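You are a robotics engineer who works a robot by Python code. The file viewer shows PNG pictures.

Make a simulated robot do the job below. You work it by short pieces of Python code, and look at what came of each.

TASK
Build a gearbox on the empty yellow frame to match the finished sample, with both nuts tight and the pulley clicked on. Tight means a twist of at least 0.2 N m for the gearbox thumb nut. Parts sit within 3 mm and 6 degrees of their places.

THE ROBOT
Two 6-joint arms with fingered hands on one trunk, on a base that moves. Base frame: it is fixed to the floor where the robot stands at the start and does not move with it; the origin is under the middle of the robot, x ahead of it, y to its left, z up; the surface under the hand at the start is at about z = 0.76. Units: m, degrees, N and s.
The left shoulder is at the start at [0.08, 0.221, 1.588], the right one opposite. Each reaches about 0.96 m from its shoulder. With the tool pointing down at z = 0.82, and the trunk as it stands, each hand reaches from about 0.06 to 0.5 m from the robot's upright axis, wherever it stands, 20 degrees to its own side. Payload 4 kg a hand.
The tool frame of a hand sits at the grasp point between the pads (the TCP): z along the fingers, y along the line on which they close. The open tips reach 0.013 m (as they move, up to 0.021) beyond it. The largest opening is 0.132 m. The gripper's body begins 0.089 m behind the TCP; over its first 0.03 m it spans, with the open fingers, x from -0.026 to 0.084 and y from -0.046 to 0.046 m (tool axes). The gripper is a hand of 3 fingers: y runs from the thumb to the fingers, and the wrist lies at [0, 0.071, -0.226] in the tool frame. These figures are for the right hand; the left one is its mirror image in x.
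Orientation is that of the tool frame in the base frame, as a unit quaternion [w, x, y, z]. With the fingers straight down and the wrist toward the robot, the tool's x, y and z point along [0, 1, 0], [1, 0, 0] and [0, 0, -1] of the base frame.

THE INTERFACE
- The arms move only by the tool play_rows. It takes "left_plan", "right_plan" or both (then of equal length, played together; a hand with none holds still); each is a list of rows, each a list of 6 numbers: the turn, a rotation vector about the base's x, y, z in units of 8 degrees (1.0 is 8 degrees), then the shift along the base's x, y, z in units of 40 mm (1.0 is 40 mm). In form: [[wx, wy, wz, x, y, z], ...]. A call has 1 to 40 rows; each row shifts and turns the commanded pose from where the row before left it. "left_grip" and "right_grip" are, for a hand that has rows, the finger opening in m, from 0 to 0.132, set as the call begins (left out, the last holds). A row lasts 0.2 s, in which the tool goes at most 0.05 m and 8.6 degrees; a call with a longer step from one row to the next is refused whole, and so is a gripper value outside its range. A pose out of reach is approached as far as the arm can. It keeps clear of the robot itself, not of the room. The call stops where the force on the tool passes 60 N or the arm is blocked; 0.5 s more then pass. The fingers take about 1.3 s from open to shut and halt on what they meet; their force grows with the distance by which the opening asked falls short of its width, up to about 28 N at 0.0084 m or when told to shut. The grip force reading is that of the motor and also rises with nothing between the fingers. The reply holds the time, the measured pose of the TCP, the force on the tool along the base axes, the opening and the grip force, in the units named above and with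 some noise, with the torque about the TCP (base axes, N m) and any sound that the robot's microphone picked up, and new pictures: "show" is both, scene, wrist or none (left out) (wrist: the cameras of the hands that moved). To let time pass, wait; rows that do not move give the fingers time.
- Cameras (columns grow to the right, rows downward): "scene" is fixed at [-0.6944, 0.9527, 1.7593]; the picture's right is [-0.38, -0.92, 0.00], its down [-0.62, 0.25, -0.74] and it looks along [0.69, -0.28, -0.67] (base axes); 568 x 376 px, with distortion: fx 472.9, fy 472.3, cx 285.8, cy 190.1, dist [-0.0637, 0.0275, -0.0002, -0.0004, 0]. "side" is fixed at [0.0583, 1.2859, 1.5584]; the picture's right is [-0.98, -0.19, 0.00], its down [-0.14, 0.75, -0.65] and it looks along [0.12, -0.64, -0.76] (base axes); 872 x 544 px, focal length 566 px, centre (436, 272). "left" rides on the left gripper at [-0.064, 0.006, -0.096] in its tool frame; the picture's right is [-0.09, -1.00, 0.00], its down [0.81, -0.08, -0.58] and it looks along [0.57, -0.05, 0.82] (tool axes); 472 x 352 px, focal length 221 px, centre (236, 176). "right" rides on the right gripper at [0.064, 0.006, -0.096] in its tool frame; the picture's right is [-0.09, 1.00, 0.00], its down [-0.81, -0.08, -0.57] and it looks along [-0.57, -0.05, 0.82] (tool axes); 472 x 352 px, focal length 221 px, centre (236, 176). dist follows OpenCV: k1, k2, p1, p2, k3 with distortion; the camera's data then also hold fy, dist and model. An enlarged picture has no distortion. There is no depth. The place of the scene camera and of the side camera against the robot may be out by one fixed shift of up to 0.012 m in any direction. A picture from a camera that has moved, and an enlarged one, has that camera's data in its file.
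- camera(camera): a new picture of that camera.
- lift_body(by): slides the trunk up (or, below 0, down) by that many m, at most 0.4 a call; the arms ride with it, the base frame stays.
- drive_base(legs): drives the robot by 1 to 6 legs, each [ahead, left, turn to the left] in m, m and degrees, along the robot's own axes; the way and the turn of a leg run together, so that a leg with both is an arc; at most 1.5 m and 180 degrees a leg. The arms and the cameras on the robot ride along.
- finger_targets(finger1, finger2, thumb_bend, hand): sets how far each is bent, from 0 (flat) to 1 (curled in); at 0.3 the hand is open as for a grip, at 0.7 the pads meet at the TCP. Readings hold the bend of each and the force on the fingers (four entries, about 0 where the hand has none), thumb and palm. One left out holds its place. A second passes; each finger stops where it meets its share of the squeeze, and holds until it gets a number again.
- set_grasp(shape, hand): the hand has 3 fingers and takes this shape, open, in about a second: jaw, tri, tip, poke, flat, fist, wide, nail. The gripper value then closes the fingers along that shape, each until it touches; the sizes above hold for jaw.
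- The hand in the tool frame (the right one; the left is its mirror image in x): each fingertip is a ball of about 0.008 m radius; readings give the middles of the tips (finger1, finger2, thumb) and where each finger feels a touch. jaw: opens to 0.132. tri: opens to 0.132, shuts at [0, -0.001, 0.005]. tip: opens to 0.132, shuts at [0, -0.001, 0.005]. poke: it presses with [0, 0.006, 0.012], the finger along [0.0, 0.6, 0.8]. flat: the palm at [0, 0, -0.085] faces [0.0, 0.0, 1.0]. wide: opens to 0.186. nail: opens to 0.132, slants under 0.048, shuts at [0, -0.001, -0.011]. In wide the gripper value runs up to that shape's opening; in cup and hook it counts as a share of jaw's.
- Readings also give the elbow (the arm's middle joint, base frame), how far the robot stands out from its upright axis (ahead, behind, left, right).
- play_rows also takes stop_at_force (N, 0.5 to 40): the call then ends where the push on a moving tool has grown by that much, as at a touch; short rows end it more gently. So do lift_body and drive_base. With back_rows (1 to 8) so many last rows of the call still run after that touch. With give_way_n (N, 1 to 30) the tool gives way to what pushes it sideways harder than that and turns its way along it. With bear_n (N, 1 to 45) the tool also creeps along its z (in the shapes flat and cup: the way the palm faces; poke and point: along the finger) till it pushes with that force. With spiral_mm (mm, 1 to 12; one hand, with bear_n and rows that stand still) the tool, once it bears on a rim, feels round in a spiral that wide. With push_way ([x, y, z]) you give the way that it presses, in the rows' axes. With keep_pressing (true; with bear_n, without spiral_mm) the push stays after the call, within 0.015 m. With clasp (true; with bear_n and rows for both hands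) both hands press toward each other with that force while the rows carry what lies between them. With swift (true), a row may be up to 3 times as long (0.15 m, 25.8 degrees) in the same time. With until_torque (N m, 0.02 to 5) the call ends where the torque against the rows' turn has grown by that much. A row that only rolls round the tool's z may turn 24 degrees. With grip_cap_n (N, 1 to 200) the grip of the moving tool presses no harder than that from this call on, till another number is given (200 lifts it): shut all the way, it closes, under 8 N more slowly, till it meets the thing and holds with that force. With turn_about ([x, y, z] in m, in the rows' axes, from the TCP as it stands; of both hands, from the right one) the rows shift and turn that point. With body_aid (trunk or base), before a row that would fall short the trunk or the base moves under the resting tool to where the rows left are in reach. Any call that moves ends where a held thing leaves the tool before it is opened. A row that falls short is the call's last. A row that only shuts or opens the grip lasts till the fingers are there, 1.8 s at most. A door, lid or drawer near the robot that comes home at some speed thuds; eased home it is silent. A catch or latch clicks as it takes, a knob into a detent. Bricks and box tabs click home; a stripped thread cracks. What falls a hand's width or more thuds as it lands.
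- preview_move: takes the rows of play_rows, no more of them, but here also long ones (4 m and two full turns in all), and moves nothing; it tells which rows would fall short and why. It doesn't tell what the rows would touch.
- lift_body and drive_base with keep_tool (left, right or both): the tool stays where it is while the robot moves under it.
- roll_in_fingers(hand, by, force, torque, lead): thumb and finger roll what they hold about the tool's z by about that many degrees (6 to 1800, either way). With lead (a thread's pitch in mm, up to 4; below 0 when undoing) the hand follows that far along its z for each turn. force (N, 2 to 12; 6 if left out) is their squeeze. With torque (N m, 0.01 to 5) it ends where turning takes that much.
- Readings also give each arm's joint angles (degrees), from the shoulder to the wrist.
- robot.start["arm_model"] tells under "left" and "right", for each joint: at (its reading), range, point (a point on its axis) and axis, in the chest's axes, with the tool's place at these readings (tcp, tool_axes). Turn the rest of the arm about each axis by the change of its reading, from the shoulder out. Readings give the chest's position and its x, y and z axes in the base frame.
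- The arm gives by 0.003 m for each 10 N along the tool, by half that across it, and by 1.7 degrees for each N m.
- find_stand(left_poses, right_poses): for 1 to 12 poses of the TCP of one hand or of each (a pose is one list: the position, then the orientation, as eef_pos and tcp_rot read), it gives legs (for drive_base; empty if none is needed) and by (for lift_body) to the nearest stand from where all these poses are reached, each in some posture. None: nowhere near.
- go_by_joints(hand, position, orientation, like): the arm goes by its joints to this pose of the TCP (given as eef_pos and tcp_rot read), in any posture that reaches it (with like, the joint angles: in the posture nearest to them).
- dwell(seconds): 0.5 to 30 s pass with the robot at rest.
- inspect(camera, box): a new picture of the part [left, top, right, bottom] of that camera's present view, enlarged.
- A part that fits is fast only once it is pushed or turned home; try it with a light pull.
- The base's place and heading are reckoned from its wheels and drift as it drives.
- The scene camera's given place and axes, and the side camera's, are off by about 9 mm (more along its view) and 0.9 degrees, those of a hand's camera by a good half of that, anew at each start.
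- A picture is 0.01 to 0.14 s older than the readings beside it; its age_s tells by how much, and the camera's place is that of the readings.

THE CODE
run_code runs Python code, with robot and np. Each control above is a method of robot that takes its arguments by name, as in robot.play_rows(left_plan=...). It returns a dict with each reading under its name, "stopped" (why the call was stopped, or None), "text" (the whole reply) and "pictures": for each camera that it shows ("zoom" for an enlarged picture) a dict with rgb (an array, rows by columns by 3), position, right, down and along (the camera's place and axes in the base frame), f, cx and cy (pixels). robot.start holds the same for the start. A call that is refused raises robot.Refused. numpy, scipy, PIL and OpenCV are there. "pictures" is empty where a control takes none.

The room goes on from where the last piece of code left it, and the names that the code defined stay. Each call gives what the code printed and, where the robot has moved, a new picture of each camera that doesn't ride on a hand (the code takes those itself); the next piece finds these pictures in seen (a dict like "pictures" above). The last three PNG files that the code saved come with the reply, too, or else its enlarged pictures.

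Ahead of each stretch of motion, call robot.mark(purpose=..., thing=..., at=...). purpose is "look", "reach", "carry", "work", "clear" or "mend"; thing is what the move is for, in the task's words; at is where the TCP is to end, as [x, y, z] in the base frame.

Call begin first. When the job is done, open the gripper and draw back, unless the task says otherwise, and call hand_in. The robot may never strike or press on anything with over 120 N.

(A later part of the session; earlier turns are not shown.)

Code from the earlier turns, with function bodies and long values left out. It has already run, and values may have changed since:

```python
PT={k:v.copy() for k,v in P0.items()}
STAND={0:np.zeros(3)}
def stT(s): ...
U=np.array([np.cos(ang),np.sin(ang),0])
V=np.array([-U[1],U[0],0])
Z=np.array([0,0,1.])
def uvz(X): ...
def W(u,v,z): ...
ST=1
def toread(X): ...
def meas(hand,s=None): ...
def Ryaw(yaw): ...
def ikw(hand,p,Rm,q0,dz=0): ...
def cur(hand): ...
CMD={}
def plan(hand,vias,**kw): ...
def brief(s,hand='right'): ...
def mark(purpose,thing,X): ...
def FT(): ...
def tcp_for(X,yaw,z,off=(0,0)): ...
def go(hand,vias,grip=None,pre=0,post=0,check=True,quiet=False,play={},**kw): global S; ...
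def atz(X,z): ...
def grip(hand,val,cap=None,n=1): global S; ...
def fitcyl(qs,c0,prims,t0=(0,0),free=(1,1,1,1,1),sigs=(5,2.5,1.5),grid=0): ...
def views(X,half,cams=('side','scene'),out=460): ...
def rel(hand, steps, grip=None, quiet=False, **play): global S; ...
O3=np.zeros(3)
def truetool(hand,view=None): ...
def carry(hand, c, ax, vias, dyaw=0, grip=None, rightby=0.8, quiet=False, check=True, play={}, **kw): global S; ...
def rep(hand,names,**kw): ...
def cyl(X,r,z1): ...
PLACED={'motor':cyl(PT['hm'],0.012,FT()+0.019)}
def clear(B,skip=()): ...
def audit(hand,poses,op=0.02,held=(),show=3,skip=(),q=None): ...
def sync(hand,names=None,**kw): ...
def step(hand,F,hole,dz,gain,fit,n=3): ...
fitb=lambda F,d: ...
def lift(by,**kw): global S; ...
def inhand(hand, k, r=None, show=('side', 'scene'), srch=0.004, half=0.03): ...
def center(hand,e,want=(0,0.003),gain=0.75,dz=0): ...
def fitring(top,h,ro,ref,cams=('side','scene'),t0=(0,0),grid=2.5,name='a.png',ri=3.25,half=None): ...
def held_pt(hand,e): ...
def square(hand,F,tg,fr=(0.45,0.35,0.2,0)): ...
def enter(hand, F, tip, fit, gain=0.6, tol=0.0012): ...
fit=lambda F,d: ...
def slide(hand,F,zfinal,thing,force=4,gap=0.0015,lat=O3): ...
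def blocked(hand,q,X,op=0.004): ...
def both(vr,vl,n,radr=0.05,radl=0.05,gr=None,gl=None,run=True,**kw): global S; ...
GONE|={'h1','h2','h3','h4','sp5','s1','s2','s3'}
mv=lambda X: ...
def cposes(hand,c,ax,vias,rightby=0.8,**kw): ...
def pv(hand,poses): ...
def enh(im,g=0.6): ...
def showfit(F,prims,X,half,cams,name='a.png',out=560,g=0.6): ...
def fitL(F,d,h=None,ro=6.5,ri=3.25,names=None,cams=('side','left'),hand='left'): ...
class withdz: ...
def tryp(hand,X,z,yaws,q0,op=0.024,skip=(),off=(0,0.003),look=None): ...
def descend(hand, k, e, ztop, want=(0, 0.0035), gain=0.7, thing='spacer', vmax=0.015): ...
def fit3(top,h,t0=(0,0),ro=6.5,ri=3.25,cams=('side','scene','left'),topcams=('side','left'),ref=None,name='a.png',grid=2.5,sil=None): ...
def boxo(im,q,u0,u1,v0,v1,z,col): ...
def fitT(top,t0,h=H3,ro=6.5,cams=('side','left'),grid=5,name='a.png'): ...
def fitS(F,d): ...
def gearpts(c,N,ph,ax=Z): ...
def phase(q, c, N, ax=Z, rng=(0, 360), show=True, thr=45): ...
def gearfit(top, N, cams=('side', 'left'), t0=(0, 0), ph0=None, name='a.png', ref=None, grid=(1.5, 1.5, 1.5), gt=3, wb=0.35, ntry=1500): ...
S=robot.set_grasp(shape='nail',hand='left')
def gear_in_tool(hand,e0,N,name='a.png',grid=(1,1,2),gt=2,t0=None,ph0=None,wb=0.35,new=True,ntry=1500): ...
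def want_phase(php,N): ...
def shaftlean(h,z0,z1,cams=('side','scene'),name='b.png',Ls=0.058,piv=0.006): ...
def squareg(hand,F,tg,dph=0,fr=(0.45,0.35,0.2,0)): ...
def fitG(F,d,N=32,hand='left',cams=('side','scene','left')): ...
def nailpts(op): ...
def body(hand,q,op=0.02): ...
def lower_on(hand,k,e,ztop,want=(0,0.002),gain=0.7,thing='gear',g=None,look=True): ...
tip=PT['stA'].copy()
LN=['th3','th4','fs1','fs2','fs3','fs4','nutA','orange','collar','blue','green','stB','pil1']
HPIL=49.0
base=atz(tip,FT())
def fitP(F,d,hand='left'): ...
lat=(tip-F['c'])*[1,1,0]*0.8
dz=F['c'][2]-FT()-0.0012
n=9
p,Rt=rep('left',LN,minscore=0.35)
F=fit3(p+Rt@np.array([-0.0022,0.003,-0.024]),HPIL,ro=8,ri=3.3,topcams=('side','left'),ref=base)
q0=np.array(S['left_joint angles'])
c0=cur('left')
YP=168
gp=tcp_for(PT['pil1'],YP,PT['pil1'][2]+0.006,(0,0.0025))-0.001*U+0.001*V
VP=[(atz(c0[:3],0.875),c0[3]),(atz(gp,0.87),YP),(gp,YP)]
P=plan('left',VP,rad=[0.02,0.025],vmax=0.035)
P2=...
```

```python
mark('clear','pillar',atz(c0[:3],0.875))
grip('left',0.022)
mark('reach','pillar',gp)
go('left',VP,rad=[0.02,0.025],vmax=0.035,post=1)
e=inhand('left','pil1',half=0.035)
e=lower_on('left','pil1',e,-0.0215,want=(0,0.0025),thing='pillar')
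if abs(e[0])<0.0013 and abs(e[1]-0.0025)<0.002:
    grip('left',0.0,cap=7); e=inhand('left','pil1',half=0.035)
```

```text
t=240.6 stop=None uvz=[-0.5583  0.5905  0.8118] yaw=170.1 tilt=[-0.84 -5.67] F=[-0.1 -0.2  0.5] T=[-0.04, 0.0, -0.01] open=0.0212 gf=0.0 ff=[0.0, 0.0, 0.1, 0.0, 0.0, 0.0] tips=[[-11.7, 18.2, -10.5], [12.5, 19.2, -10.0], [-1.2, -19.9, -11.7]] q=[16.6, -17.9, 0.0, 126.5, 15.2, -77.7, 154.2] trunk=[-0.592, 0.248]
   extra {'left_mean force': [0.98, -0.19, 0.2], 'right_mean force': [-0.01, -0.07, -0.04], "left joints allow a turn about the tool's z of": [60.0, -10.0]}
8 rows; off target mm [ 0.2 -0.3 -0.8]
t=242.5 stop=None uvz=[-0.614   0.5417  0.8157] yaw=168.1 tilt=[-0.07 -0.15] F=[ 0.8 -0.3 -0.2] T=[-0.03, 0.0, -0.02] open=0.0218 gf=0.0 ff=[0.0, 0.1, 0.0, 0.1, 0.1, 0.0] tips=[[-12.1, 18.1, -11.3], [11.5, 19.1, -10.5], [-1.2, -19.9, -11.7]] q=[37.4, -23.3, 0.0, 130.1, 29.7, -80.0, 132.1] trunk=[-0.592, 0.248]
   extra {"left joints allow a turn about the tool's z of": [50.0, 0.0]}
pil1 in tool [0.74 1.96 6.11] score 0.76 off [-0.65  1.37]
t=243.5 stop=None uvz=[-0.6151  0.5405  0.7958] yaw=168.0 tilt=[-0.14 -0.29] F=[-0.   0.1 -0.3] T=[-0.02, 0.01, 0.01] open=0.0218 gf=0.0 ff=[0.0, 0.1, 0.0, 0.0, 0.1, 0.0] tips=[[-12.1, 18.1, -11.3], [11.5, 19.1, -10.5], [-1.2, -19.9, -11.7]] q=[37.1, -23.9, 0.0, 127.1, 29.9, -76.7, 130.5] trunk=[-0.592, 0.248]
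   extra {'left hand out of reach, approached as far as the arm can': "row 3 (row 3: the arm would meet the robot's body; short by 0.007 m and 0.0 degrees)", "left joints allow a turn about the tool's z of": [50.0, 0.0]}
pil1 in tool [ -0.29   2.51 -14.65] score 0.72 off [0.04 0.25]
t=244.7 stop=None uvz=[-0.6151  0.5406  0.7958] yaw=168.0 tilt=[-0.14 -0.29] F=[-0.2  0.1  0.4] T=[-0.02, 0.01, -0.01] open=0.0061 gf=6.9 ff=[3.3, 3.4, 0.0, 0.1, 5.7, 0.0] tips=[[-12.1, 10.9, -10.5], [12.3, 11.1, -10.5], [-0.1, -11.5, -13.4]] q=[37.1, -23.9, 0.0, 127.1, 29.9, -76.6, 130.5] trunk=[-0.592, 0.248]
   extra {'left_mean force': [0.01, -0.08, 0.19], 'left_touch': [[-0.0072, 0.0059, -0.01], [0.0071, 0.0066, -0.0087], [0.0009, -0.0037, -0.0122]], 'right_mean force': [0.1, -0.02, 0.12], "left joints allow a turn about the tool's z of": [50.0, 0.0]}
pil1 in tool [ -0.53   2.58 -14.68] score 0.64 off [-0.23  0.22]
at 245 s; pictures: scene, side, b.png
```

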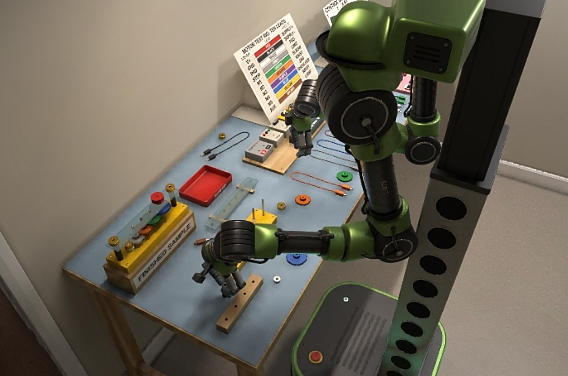

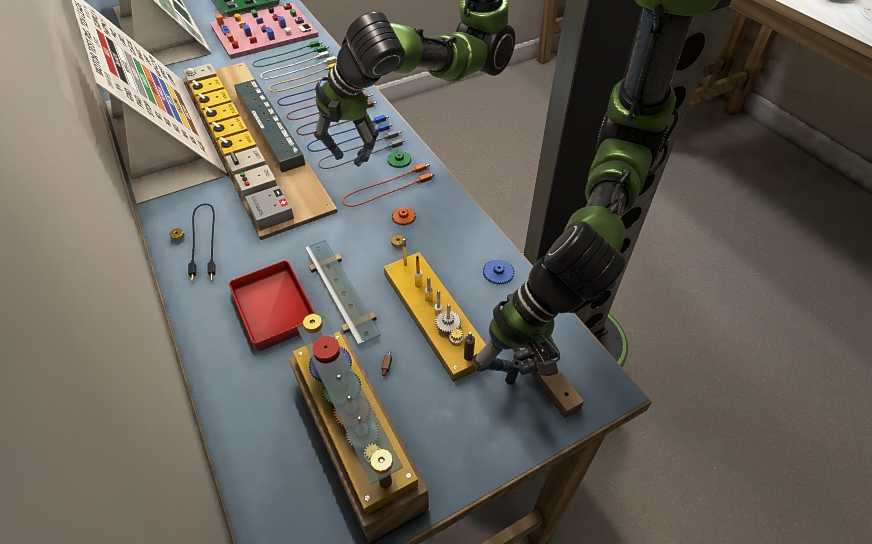

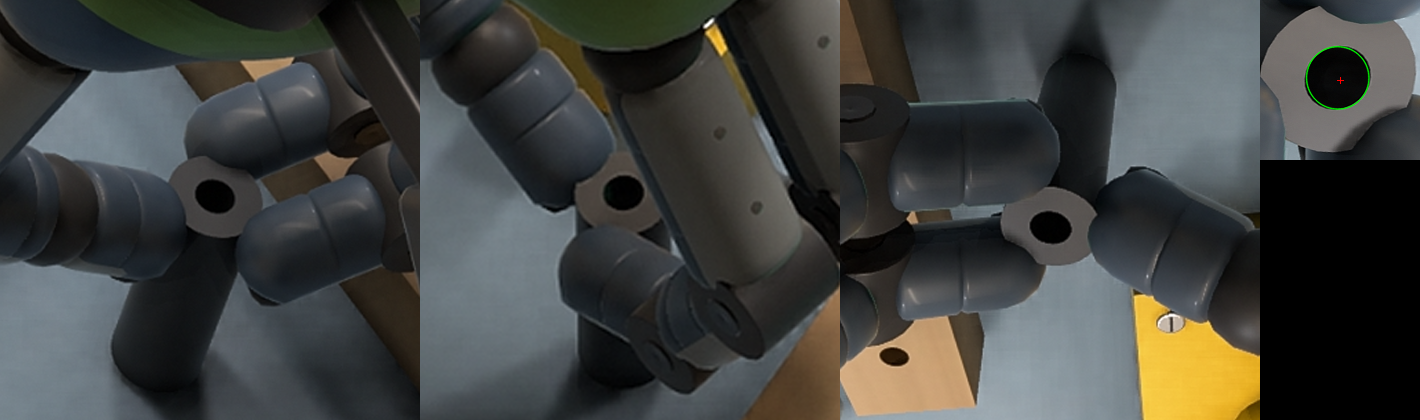

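```python
E=e.copy(); GONE.add('pil1'); tip=PT['stB'].copy(); base=atz(tip,FT())
mark('carry','pillar',tip+0.04*Z)
rel('left',[(0.006*Z,O3),(0.015*Z+0.001*V,O3),(0.022*Z+0.003*V,O3),(0.015*Z+0.004*V,O3)])
LN=['th3','th4','fs1','fs2','fs3','fs4','nutA','orange','collar','blue','green','stB','stA']
p,Rt=sync('left',LN,minscore=0.35)
F=fit3(p+Rt@E,HPIL,t0=(-1,-5),ro=8,ri=3.3,topcams=('side','left'),ref=p); E=Rt.T@(F['top']-p); print(E*1000)
VP=[(atz(F['c'],0.885)+0.02*V,0),(W(-0.45,0.60,0.888),-18),(tip+0.03*Z,-34),(tip+0.004*Z,-34)]
P=cposes('left',F['c'],F['ax'],VP,rad=[0.04,0.05,0.02],vmax=0.035); print(len(P),pv('left',P)); q=audit('left',P,0.006,held=[((0,-0.002,0.028),0.009)],show=1)
```

```text
t=246.0 stop=None uvz=[-0.614   0.5505  0.8536] yaw=168.0 tilt=[-0.07 -0.15] F=[-0.3  0.6  0.1] T=[0.0, -0.01, 0.01] open=0.0061 gf=7.2 ff=[4.0, 4.2, 0.0, 0.1, 6.2, 0.1] tips=[[-12.1, 10.9, -10.5], [11.8, 11.6, -11.3], [-0.1, -11.5, -13.4]] q=[35.9, -20.7, 0.0, 134.6, 28.5, -85.4, 136.8] trunk=[-0.592, 0.248]
   extra {'left_touch': [[-0.007, 0.007, -0.0107], [0.007, 0.0068, -0.0085], [0.0002, -0.0042, -0.0116]], "left joints allow a turn about the tool's z of": [40.0, -30.0]}
true [-613.06  549.61  852.81] tilt [-0.16 -0.15] yaw 167.9 | read [-614.   550.5  853.6] | cmd [-613.5  550.3  846.9] ['th3', 'fs4', 'nutA', 'orange', 'blue'] 0.9
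top [-2.06 -2.22 16.  ] foot [ -0.58   3.59 -32.63] tilt [-1.74 -6.81] 0.58
[ -1.5855   2.65   -15.9917]
12 every row is in reach
0 [-0.613  0.555  0.869] [ 35 -18   0 136  27 -89 139] dq 3 0.0 (48, 'stA', 11) (47, 'pilA', 0) other arm 283
1 [-0.609  0.566  0.9  ] [ 32 -14   0 138  26 -94 144] dq 6 0.0 (66, 'stA', 10) (46, 'stA', 0) other arm 293
2 [-0.583  0.575  0.918] [ 26 -13   0 140  24 -97 148] dq 6 0.0 (69, 'stA', 10) (36, 'stA', 0) other arm 300
3 [-0.55   0.581  0.919] [ 19 -13   0 141  22 -97 151] dq 7 0.0 (68, 'stA', 10) (30, 'stA', 0) other arm 277
4 [-0.517  0.587  0.92 ] [ 11 -12   0 141  19 -97 154] dq 7 0.0 (73, 'stA', 5) (43, 'sh1', 0) other arm 245
5 [-0.484  0.593  0.92 ] [  4 -11   0 140  17 -97 157] dq 7 0.0 (78, 'sh1', 10) (39, 'sh1', 0) other arm 213
6 [-0.451  0.596  0.92 ] [ -3 -10   0 139  15 -97 159] dq 7 0.0 (78, 'sh4', 10) (39, 'sh2', 0) other arm 180
7 [-0.417  0.596  0.919] [-10  -9   0 138  14 -98 161] dq 7 0.0 (62, 'sh4', 10) (30, 'sh4', 0) other arm 147
8 [-0.384  0.593  0.918] [-17  -8   0 137  12 -98 162] dq 7 0.0 (59, 'sh4', 10) (20, 'sh4', 0) other arm 114
9 [-0.35   0.59   0.915] [-23  -6   0 135  12 -98 163] dq 6 0.0 (61, 'sh4', 5) (27, 'stB', 0) other arm 82
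10 [-0.338  0.588  0.899] [-25  -7   0 133  11 -95 163] dq 3 0.0 (48, 'stB', 10) (10, 'stB', 0) other arm 73
11 [-0.337  0.588  0.889] [-25  -8   0 132  11 -93 162] dq 2 0.0 (38, 'stB', 10) (0, 'stB', 0) other arm 76
at 246 s; pictures: scene, side, a.png
```

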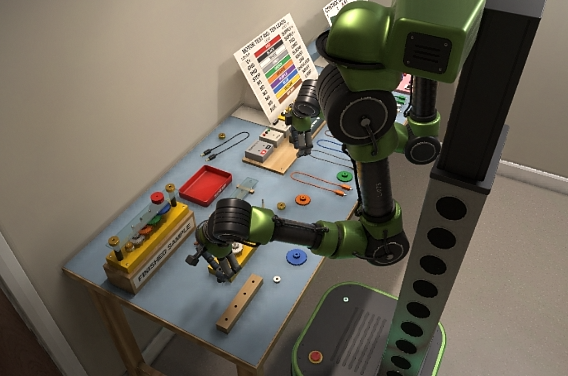

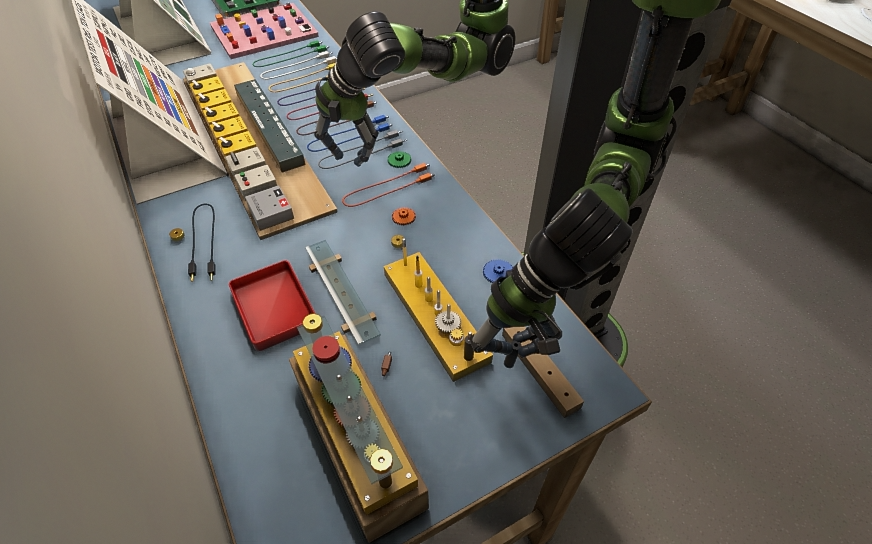

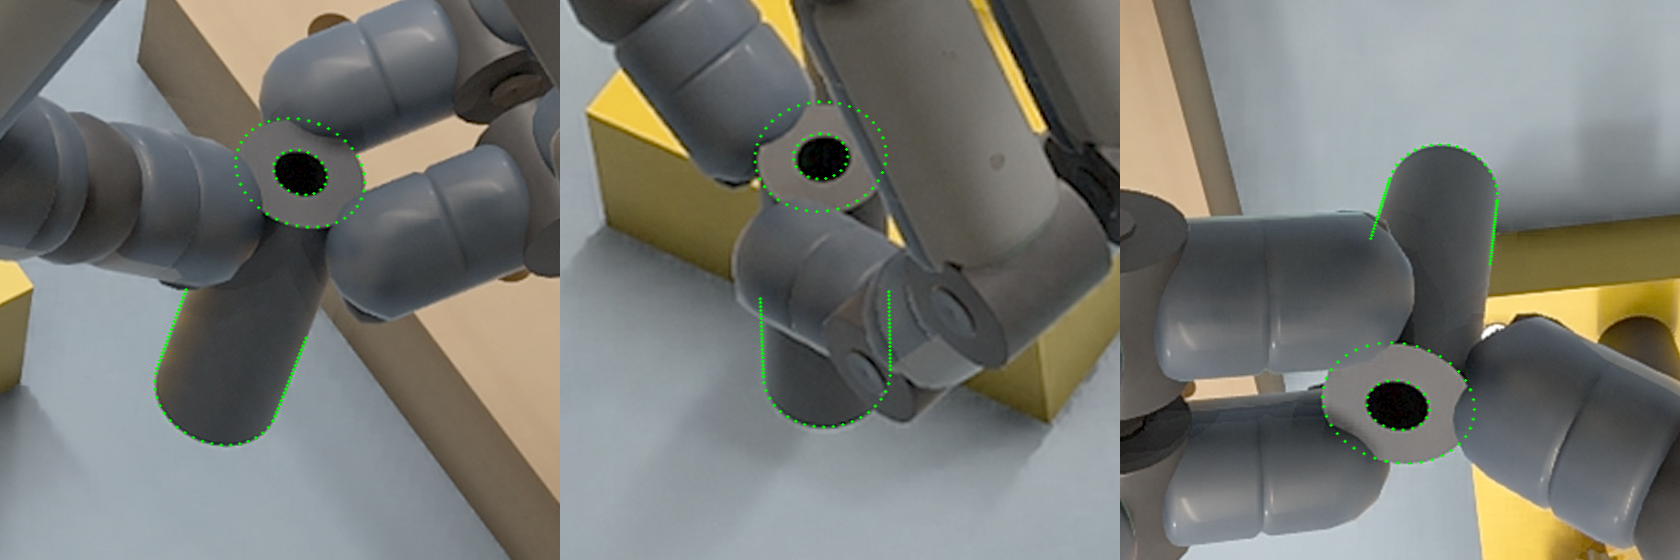

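```python
carry('left',F['c'],F['ax'],VP,rad=[0.04,0.05,0.02],vmax=0.035)
LN=['th3','th4','fs1','fs2','nutA','orange','collar','blue','green']
def fitP(F,d,hand='left'):
    rep(hand,LN,minscore=0.35); return fit3(F['top']+d,HPIL,t0=F['tilt'],ro=8,ri=3.3,topcams=('side',hand),cams=('side','scene',hand),ref=tip)
p,Rt=rep('left',LN,minscore=0.35,show='b.png')
F=fit3(p+Rt@E,HPIL,ro=8,ri=3.3,topcams=('side','left'),ref=tip)
q=np.array(S['left_joint angles']); 
for dz in(0.04,0.055,0.069):
    q,_=ikw('left',CMD['left'][0]-dz*Z,CMD['left'][1],q); print(q.round(),clear(body('left',q,0.006),('stB','frame')),clear(body('left',q,0.02),('stB','frame')))
```

```text
12 rows; off target mm [-1.9  1.3 -0.4]
t=249.0 stop=None uvz=[-0.3394  0.5897  0.8889] yaw=134.0 tilt=[-5.33 -4.43] F=[-0.3 -0.5  0.7] T=[-0.01, -0.03, 0.02] open=0.0055 gf=7.0 ff=[3.7, 4.0, 0.0, 0.1, 5.8, 0.0] tips=[[-12.1, 10.9, -10.5], [12.5, 11.3, -11.4], [-0.8, -11.1, -12.3]] q=[-25.2, -8.0, 0.0, 132.1, 10.9, -92.6, 162.4] trunk=[-0.592, 0.248]
   extra {'left_touch': [[-0.0065, 0.0049, -0.0094], [0.0073, 0.0063, -0.0081], [0.0005, -0.0055, -0.0101]], "left joints allow a turn about the tool's z of": [50.0, -10.0]}
true [-339.79  587.58  889.12] tilt [-5.37 -4.53] yaw 134.04 | read [-339.4  589.7  888.9] | cmd [-337.5  588.4  889.3] ['th3', 'fs1', 'fs2', 'collar', 'blue'] 0.4
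top [-1.65 -0.97 51.95] foot [-2.73  0.01  2.97] tilt [ 1.27 -1.15] 0.52
[-25. -11.   0. 127.  11. -85. 161.] (18, 'sh4', 6) (16, 'sh4', 6)
[-25. -11.   0. 125.  11. -83. 160.] (11, 'sh4', 7) (13, 'sh4', 7)
[-25. -12.   0. 123.  11. -80. 160.] (10, 'sh4', 7) (11, 'sh4', 7)
at 249 s; pictures: scene, side, b.png, a.png
```

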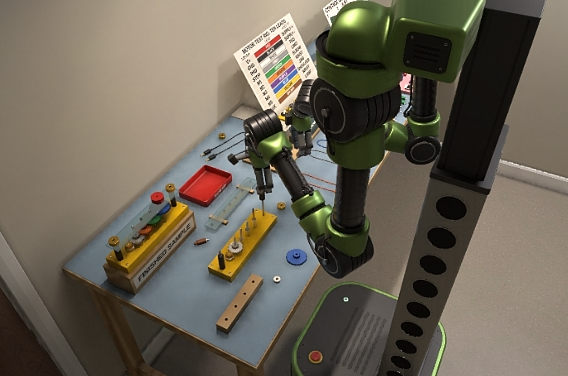

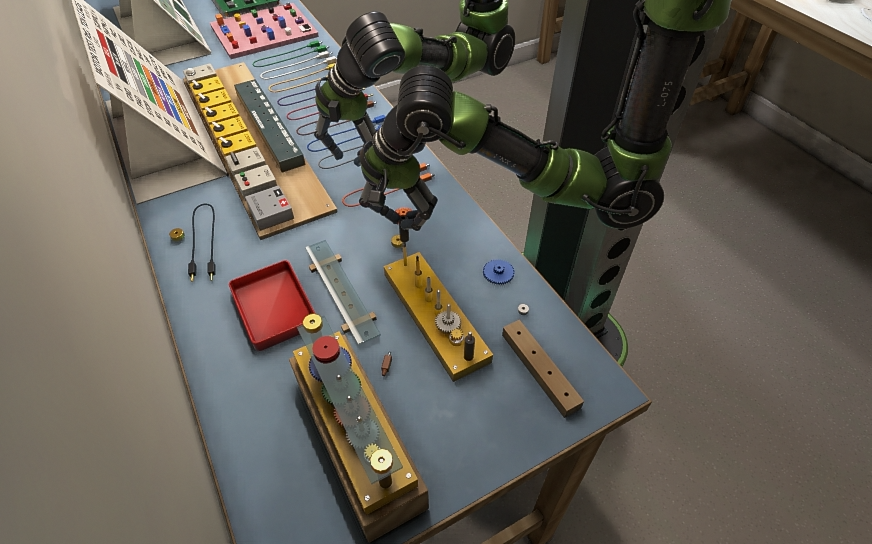

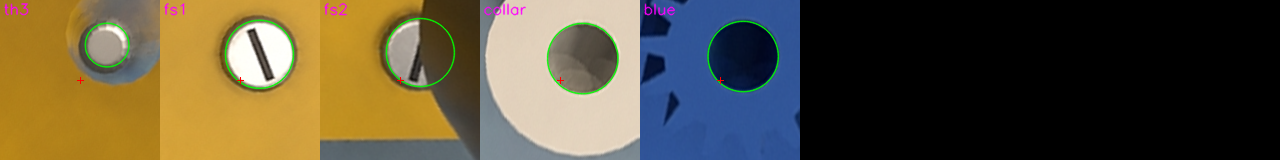

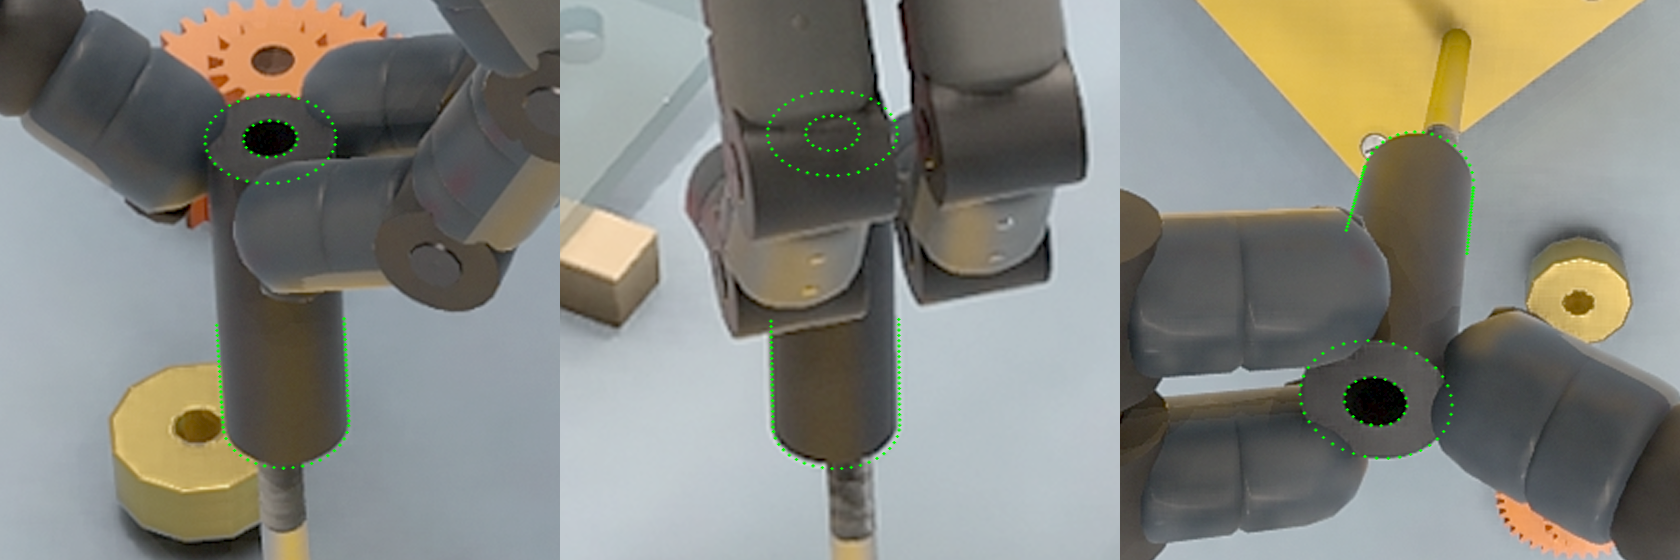

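```python
square('left',F,tip+0.0025*Z+(F['c']-tip)*[1,1,0]*0.15)
F=fitP(dict(top=tip+(0.0025+HPIL/1000)*Z,tilt=np.zeros(2)),O3)
F,ok=enter('left',F,tip,fitP,tol=0.0008); print(ok); brief(S,'left')
if ok:
    F=step('left',F,tip,F['c'][2]-FT()-0.0505,0.6,fitP,n=3)
```

```text
true [-337.26  588.67  888.72] tilt [-4.24 -5.87] yaw 133.82 | read [-337.9  591.7  888.3] | cmd [-335.9  589.   888.9] ['th3', 'fs1', 'fs2', 'collar', 'blue'] 0.6
top [ 0.95  0.7  51.18] foot [ 0.28 -0.13  2.2 ] tilt [0.78 0.96] 0.46
true [-337.57  587.86  885.53] tilt [-4.21 -5.83] yaw 133.84 | read [-338.5  589.8  885.9] | cmd [-336.1  589.1  883.7] ['th3', 'fs1', 'fs2', 'collar', 'blue', 'green'] 0.7
top [ 0.39  0.49 49.09] foot [-2.11 -2.02  0.22] tilt [2.94 2.94] 0.57
   commanded [-0.14  0.07 -5.2 ] error [-0.41 -0.27  3.1 ] F [0.0, 0.0, 5.1] ff [5.1, 6.5, 0.1, 0.0, 6.9, 0.0] None
check
False
t=251.3 stop=None uvz=[-0.3385  0.5898  0.8859] yaw=133.9 tilt=[-4.25 -5.77] F=[0.  0.  5.1] T=[-0.02, 0.03, -0.03] open=0.0046 gf=6.8 ff=[5.1, 6.5, 0.1, 0.0, 6.9, 0.0] tips=[[-11.7, 9.3, -11.0], [12.5, 11.3, -11.4], [-0.5, -12.1, -10.6]] q=[-24.4, -7.7, 0.0, 131.0, 12.6, -92.5, 162.5] trunk=[-0.592, 0.248]
   extra {'left_touch': [[-0.0065, 0.0047, -0.0066], [0.0074, 0.0054, -0.0064], [0.0006, -0.005, -0.0114]], "left joints allow a turn about the tool's z of": [50.0, -10.0]}
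at 251 s; pictures: scene, side, a.png
```

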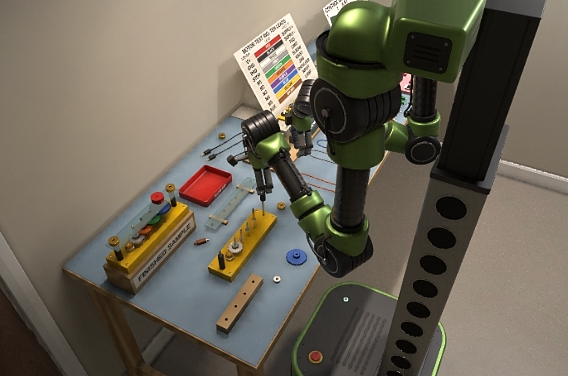

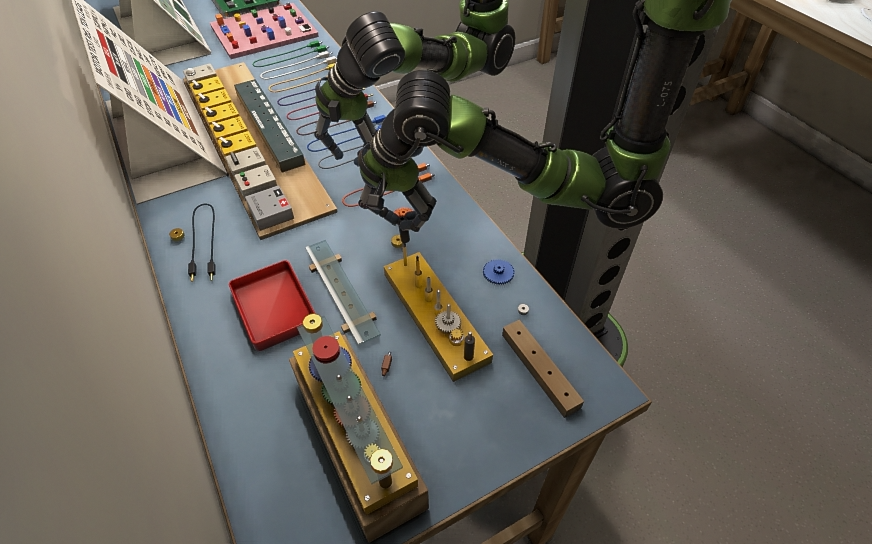

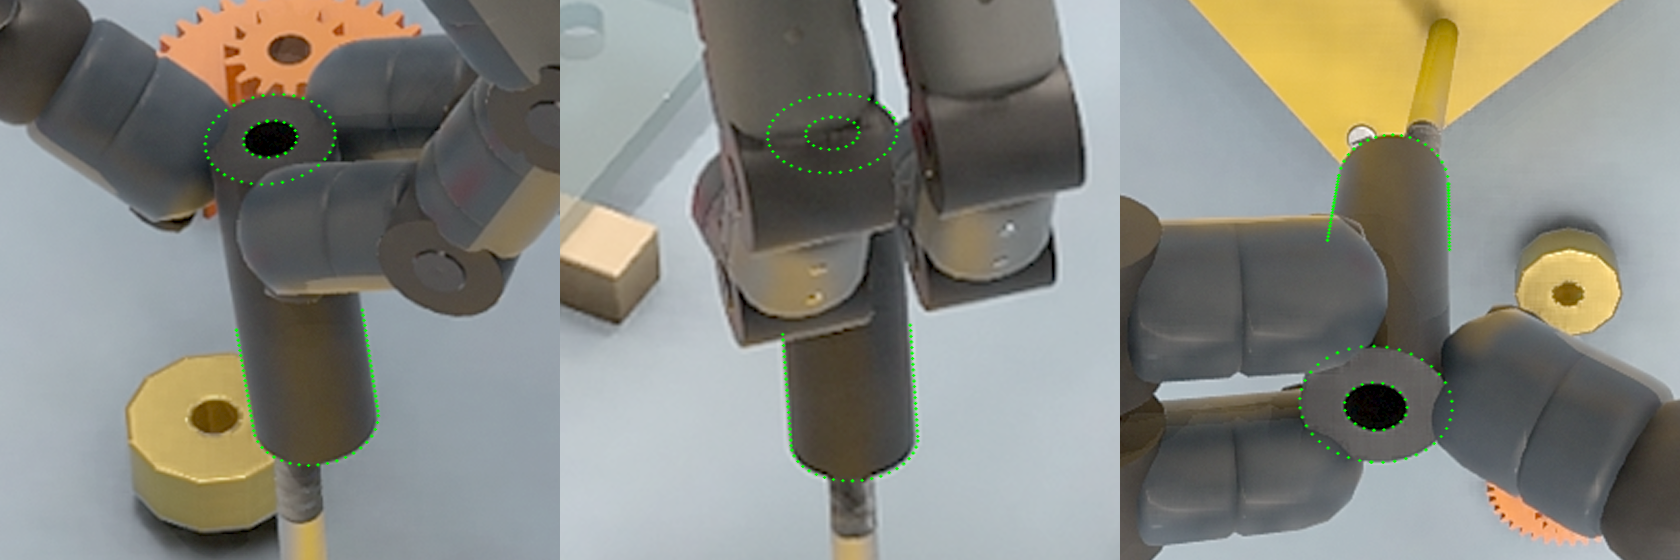

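```python
mark('mend','pillar',cur('left')[:3]+0.003*Z)
rel('left',[(0.0035*Z,O3),(O3,O3)],quiet=True)
F=fitP(F,0.002*Z); brief(S,'left')
p,Rt=truetool('left'); print((Rt.T@(F['top']-p)*1000).round(2),np.degrees((Rt.T@F['ax'])[:2]))
```

```text
true [-337.45  587.43  887.86] tilt [-4.21 -5.73] yaw 133.89 | read [-338.7  589.1  886.9] | cmd [-336.1  589.1  887.2] ['th3', 'th4', 'fs1', 'fs2', 'collar', 'blue', 'green'] 1.9
top [ 0.57 -0.2  51.21] foot [-2.2  -2.3   2.33] tilt [3.24 2.46] 0.57
t=252.2 stop=None uvz=[-0.3387  0.5891  0.8869] yaw=133.9 tilt=[-4.25 -5.77] F=[ 0.4 -0.  -1.2] T=[0.0, 0.01, 0.0] open=0.0046 gf=7.3 ff=[5.2, 6.0, 0.1, 0.0, 6.3, 0.0] tips=[[-11.7, 9.3, -11.0], [12.5, 11.3, -11.4], [0.4, -11.2, -11.0]] q=[-24.4, -7.6, 0.0, 131.3, 12.6, -93.0, 162.7] trunk=[-0.592, 0.248]
   extra {'left_touch': [[-0.007, 0.0067, -0.0082], [0.0067, 0.0059, -0.0061], [-0.0002, -0.0047, -0.0101]], "left joints allow a turn about the tool's z of": [50.0, -10.0]}
[ -1.32   1.67 -15.78] [1.6837 2.9831]
at 252 s; pictures: scene, side, a.png
```

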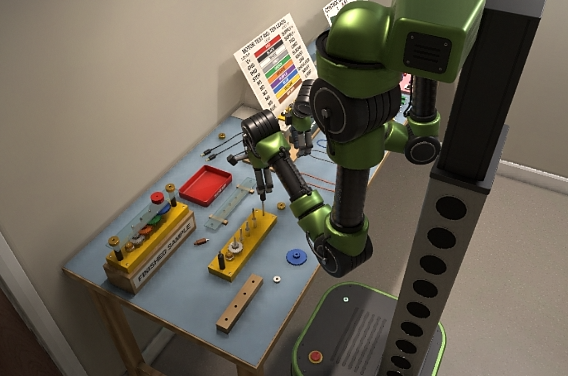

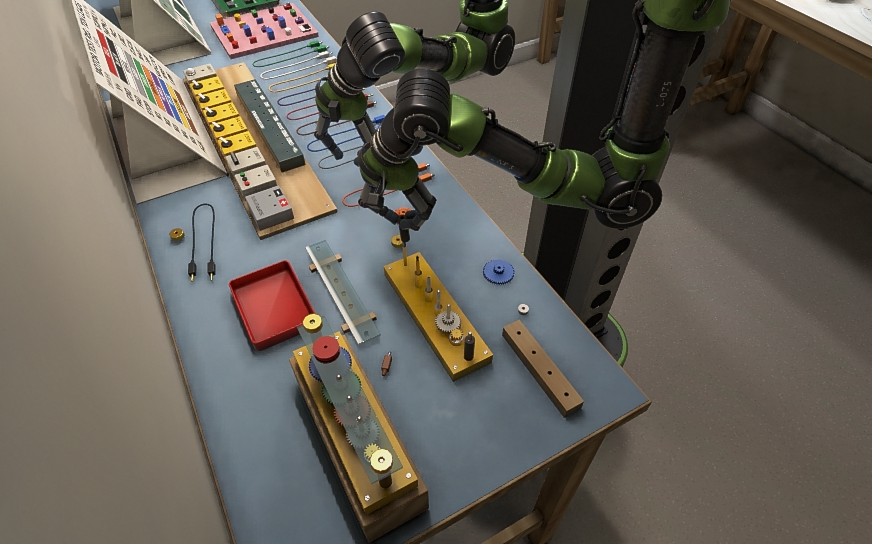

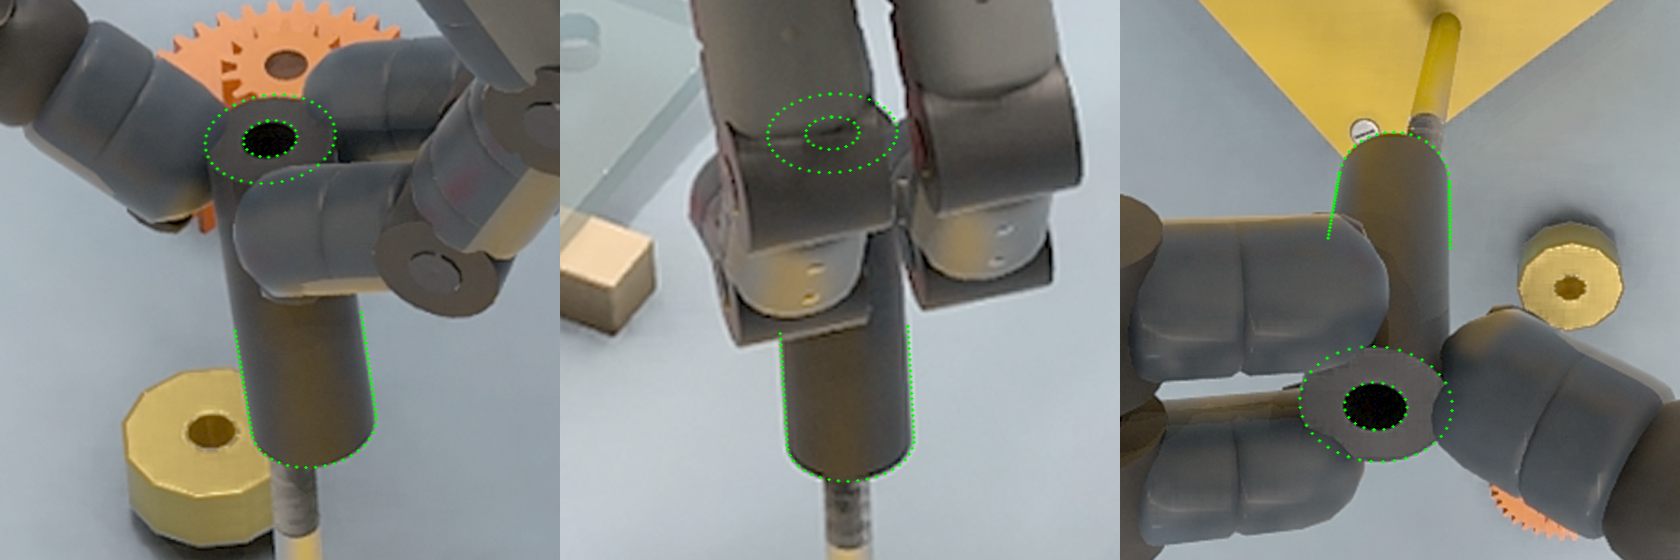

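```python
square('left',F,tip+0.0018*Z)
F=fitP(dict(top=tip+(0.0018+HPIL/1000)*Z,tilt=np.zeros(2)),O3)
p,Rt=truetool('left'); print((Rt.T@(F['top']-p)*1000).round(2),np.degrees((Rt.T@F['ax'])[:2]))
```

```text
true [-337.69  588.01  888.07] tilt [-0.92 -3.45] yaw 133.75 | read [-338.   589.9  888.1] | cmd [-335.7  590.   887. ] ['th3', 'th4', 'fs1', 'fs2', 'blue', 'green'] 2.2
top [-0.63 -0.28 51.5 ] foot [-0.47 -0.28  2.5 ] tilt [-0.19  0.01] 0.57
[ -1.33   1.74 -15.89] [1.7166 3.1872]
at 253 s; pictures: scene, side, a.png
```

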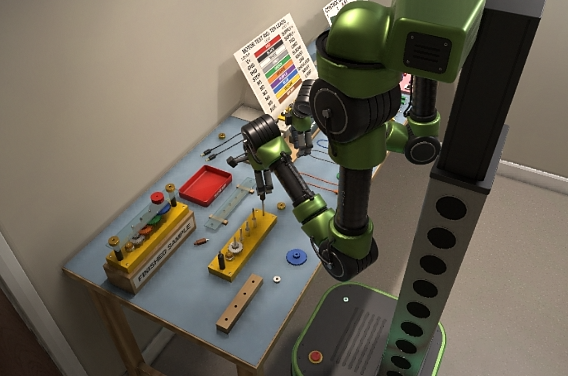

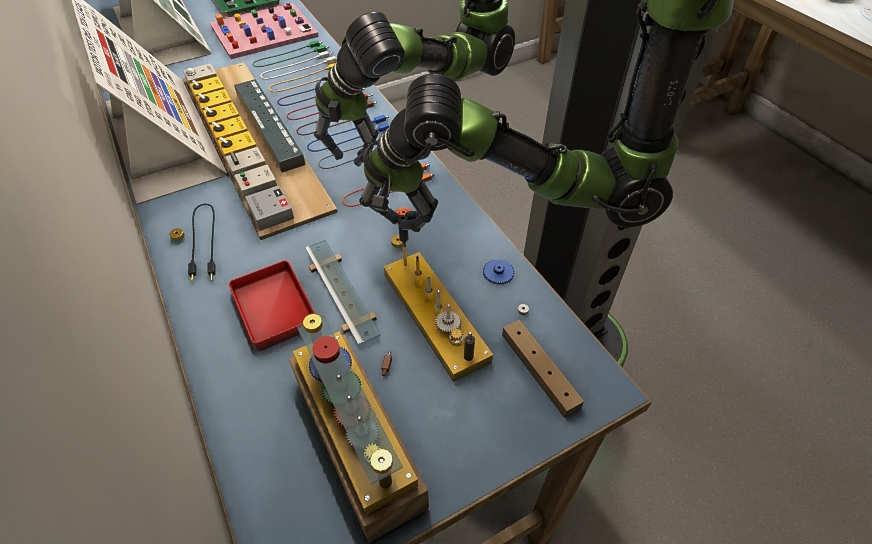

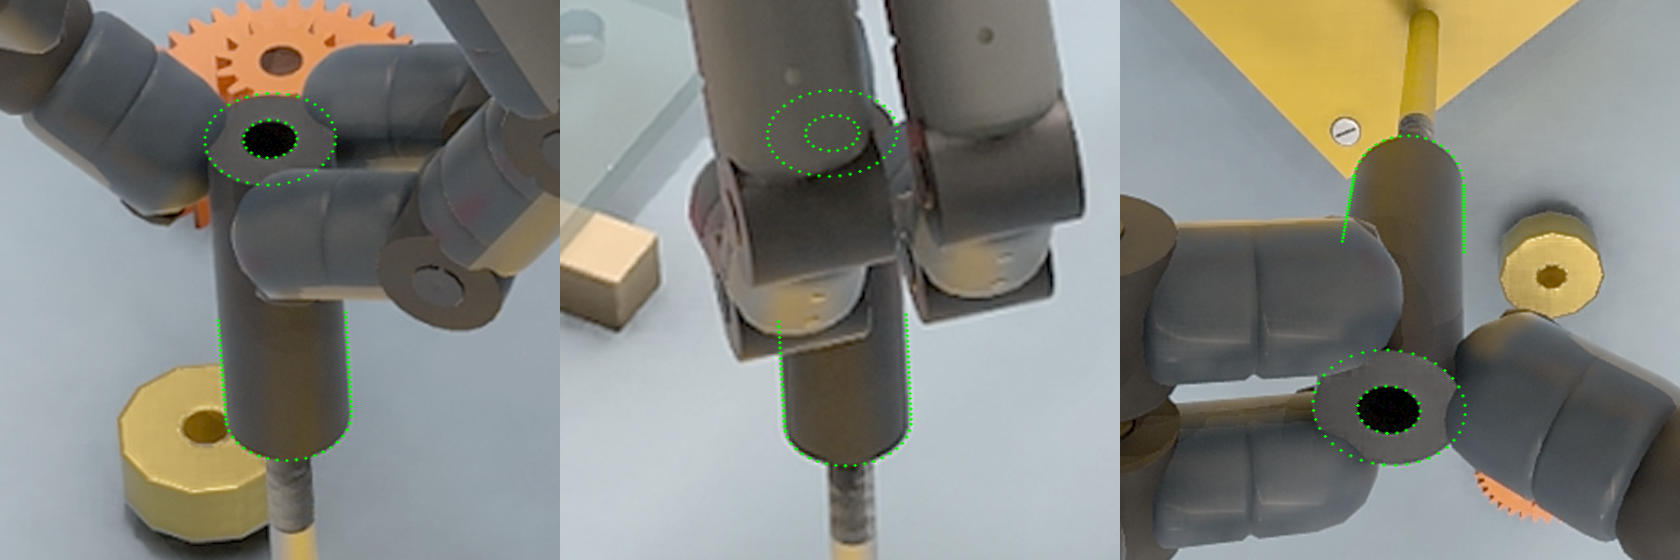

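```python
mark('carry','pillar',cur('left')[:3]-0.068*Z)
def stepf(hand,F,hole,dz,gain,fit,n=3,force=2.5):
    lat=(hole-F['c'])*[1,1,0]*gain; old=CMD[hand]
    rel(hand,[(lat*(i==0)-dz/n*Z,O3) for i in range(n)],quiet=True,stop_at_force=force)
    d=lat-dz*Z
    if S['stopped']: d=lat+(meas(hand)[0]-old[0])*[0,0,1]
    F2=fit(F,d); e=uvz(F2['top']-F['top']-lat+dz*Z)*1000
    if S['stopped']: p,Rt=truetool(hand); CMD[hand]=(toread(p),old[1])
    print('   commanded',(uvz(lat-dz*Z)*1000).round(2),'error',e.round(2),'F',S[hand+'_force'],'ff',S[hand+'_finger forces'],S['stopped']); return F2
F=step('left',F,tip,(F['c']-tip)[2]-0.0008,0.7,fitP,n=1)
if np.linalg.norm((F['c']-tip)[:2])<0.0006:
    F=stepf('left',F,tip,F['c'][2]-FT()-0.0505,0.5,fitP,n=5)
```

```text
true [-336.85  588.21  886.97] tilt [-1.03 -3.34] yaw 133.68 | read [-337.9  590.2  886.2] | cmd [-335.4  590.2  885.3] ['th3', 'blue'] 0.3
top [ 0.77 -1.35 48.86] foot [ 2.19  0.09 -0.1 ] tilt [-1.66 -1.68] 0.47
   commanded [ 0.33  0.2  -1.7 ] error [ 1.08 -1.27 -0.94] F [1.0, -0.4, -0.5] ff [4.6, 5.2, 0.0, 0.0, 6.0, 0.0] None
at 254 s; pictures: scene, side, a.png
```

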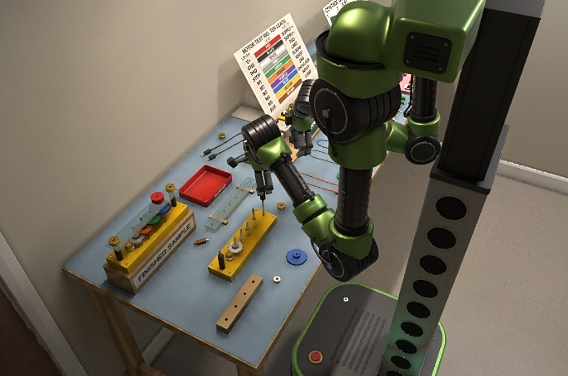

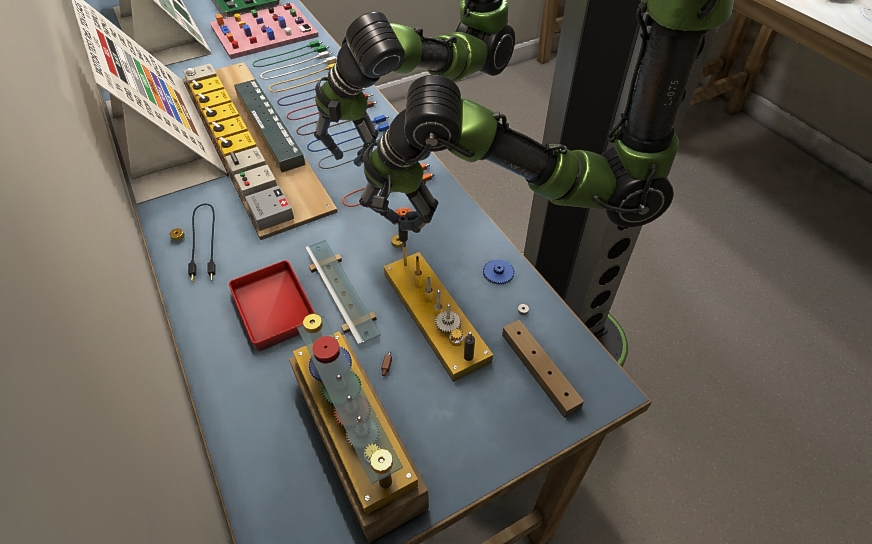

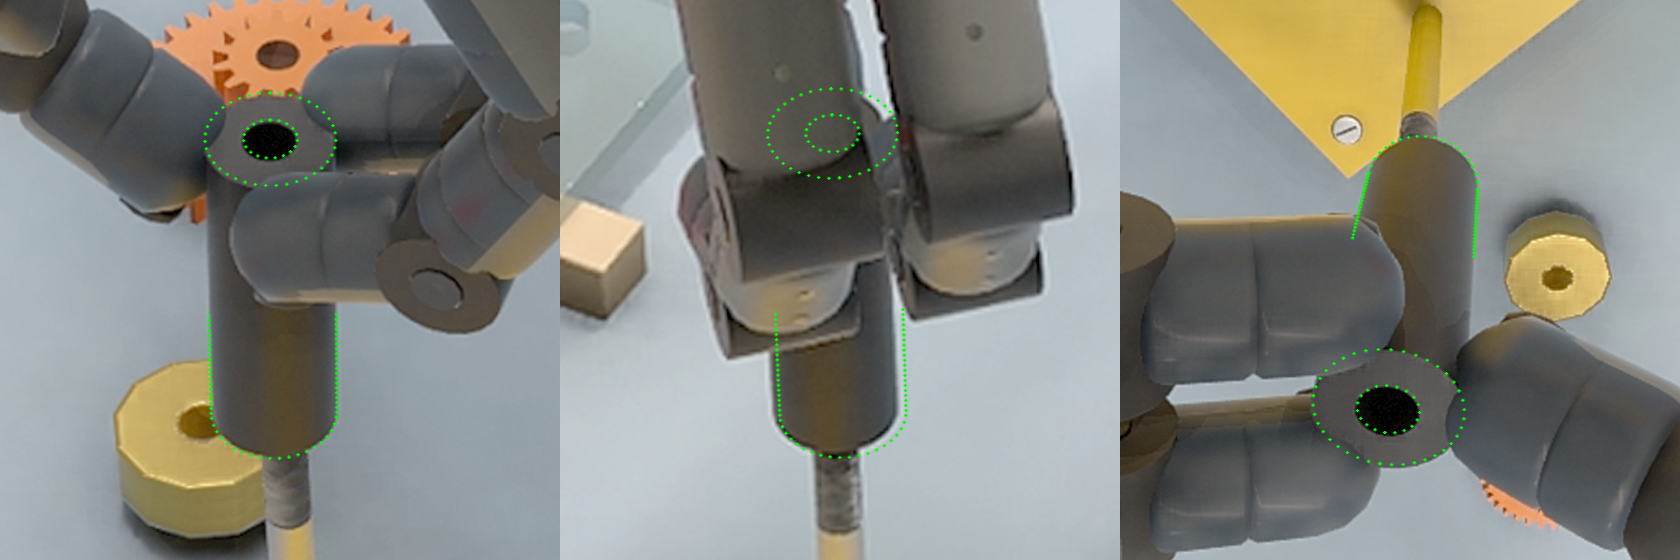

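```python
def fitP(F,d,hand='left',name='a.png'):
    rep(hand,LN,minscore=0.4,srch=0.005)
    top=F['top']+d; h=HPIL; ro=8; cams=('side','scene',hand); qs=views(top-h/2000*Z,0.036,cams,out=520)
    pr=[('circ',0,3.3),('circ',0,ro),('sil',-28,-h,ro),('front',-h,ro),('front',-h,ro)]
    G=fitcyl(qs,top,pr,t0=F['tilt'],sigs=(4,2,1.3),grid=2.5); G=fitcyl(qs,G['c'],pr,t0=G['tilt'],sigs=(2,1.3))
    F=dict(top=G['c'],c=G['c']-h/1000*G['ax'],ax=G['ax'],tilt=G['tilt']); p,Rt=truetool(hand)
    print('top',(uvz(F['top']-tip)*1000).round(2),'foot',(uvz(F['c']-tip)*1000).round(2),'tilt',F['tilt'].round(2),round(G['score'],2),'in tool',(Rt.T@(F['top']-p)*1000).round(1),np.degrees((Rt.T@F['ax'])[:2]).round(1))
    showfit(F,pr[:4],F['top']-h/2000*Z,0.035,cams,name); return F
F=fitP(dict(top=tip+0.0505*Z,tilt=np.array([-1,-1.])),O3)
```

```text
true [-337.28  587.95  886.51] tilt [-0.95 -3.38] yaw 133.75 | read [-337.9  590.2  886.2] | cmd [-335.4  590.2  885.3] ['th3', 'th4', 'fs1', 'fs2', 'blue', 'green'] 2.1
top [-1.09 -0.41 50.59] foot [1.12 0.36 1.65] tilt [-2.59 -0.9 ] 0.57 in tool [ -1.9   2.4 -16.5] [0.6 5.5]
at 254 s; pictures: a.png
```

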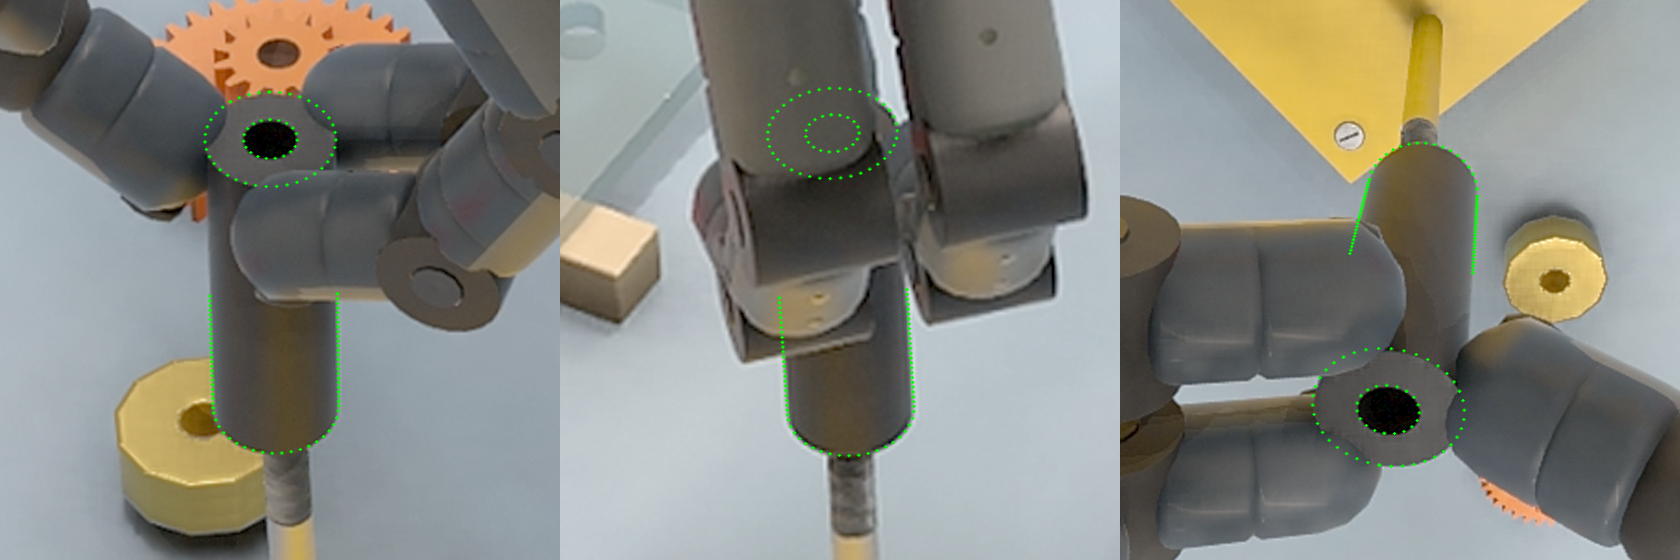

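```python
F=step('left',F,tip,(F['c']-tip)[2]-0.0006,0.8,fitP,n=1)
if np.linalg.norm((F['c']-tip)[:2])<0.0006:
    F=stepf('left',F,tip,(F['c']-tip)[2]+0.005,0.5,fitP,n=3)
```

```text
true [-337.97  588.14  885.04] tilt [-0.94 -3.46] yaw 133.76 | read [-338.4  590.9  884.7] | cmd [-336.3  589.9  884.2] ['th3', 'th4', 'fs1', 'fs2', 'blue', 'green'] 2.2
top [-1.71 -0.02 49.37] foot [0.5  0.65 0.42] tilt [-2.59 -0.78] 0.57 in tool [ -1.9   2.3 -16.8] [0.6 5.5]
   commanded [-0.9  -0.29 -1.05] error [ 0.28  0.68 -0.18] F [0.0, 0.2, 0.3] ff [4.6, 5.2, 0.0, 0.1, 6.0, 0.0] None
at 255 s; pictures: scene, side, a.png
```

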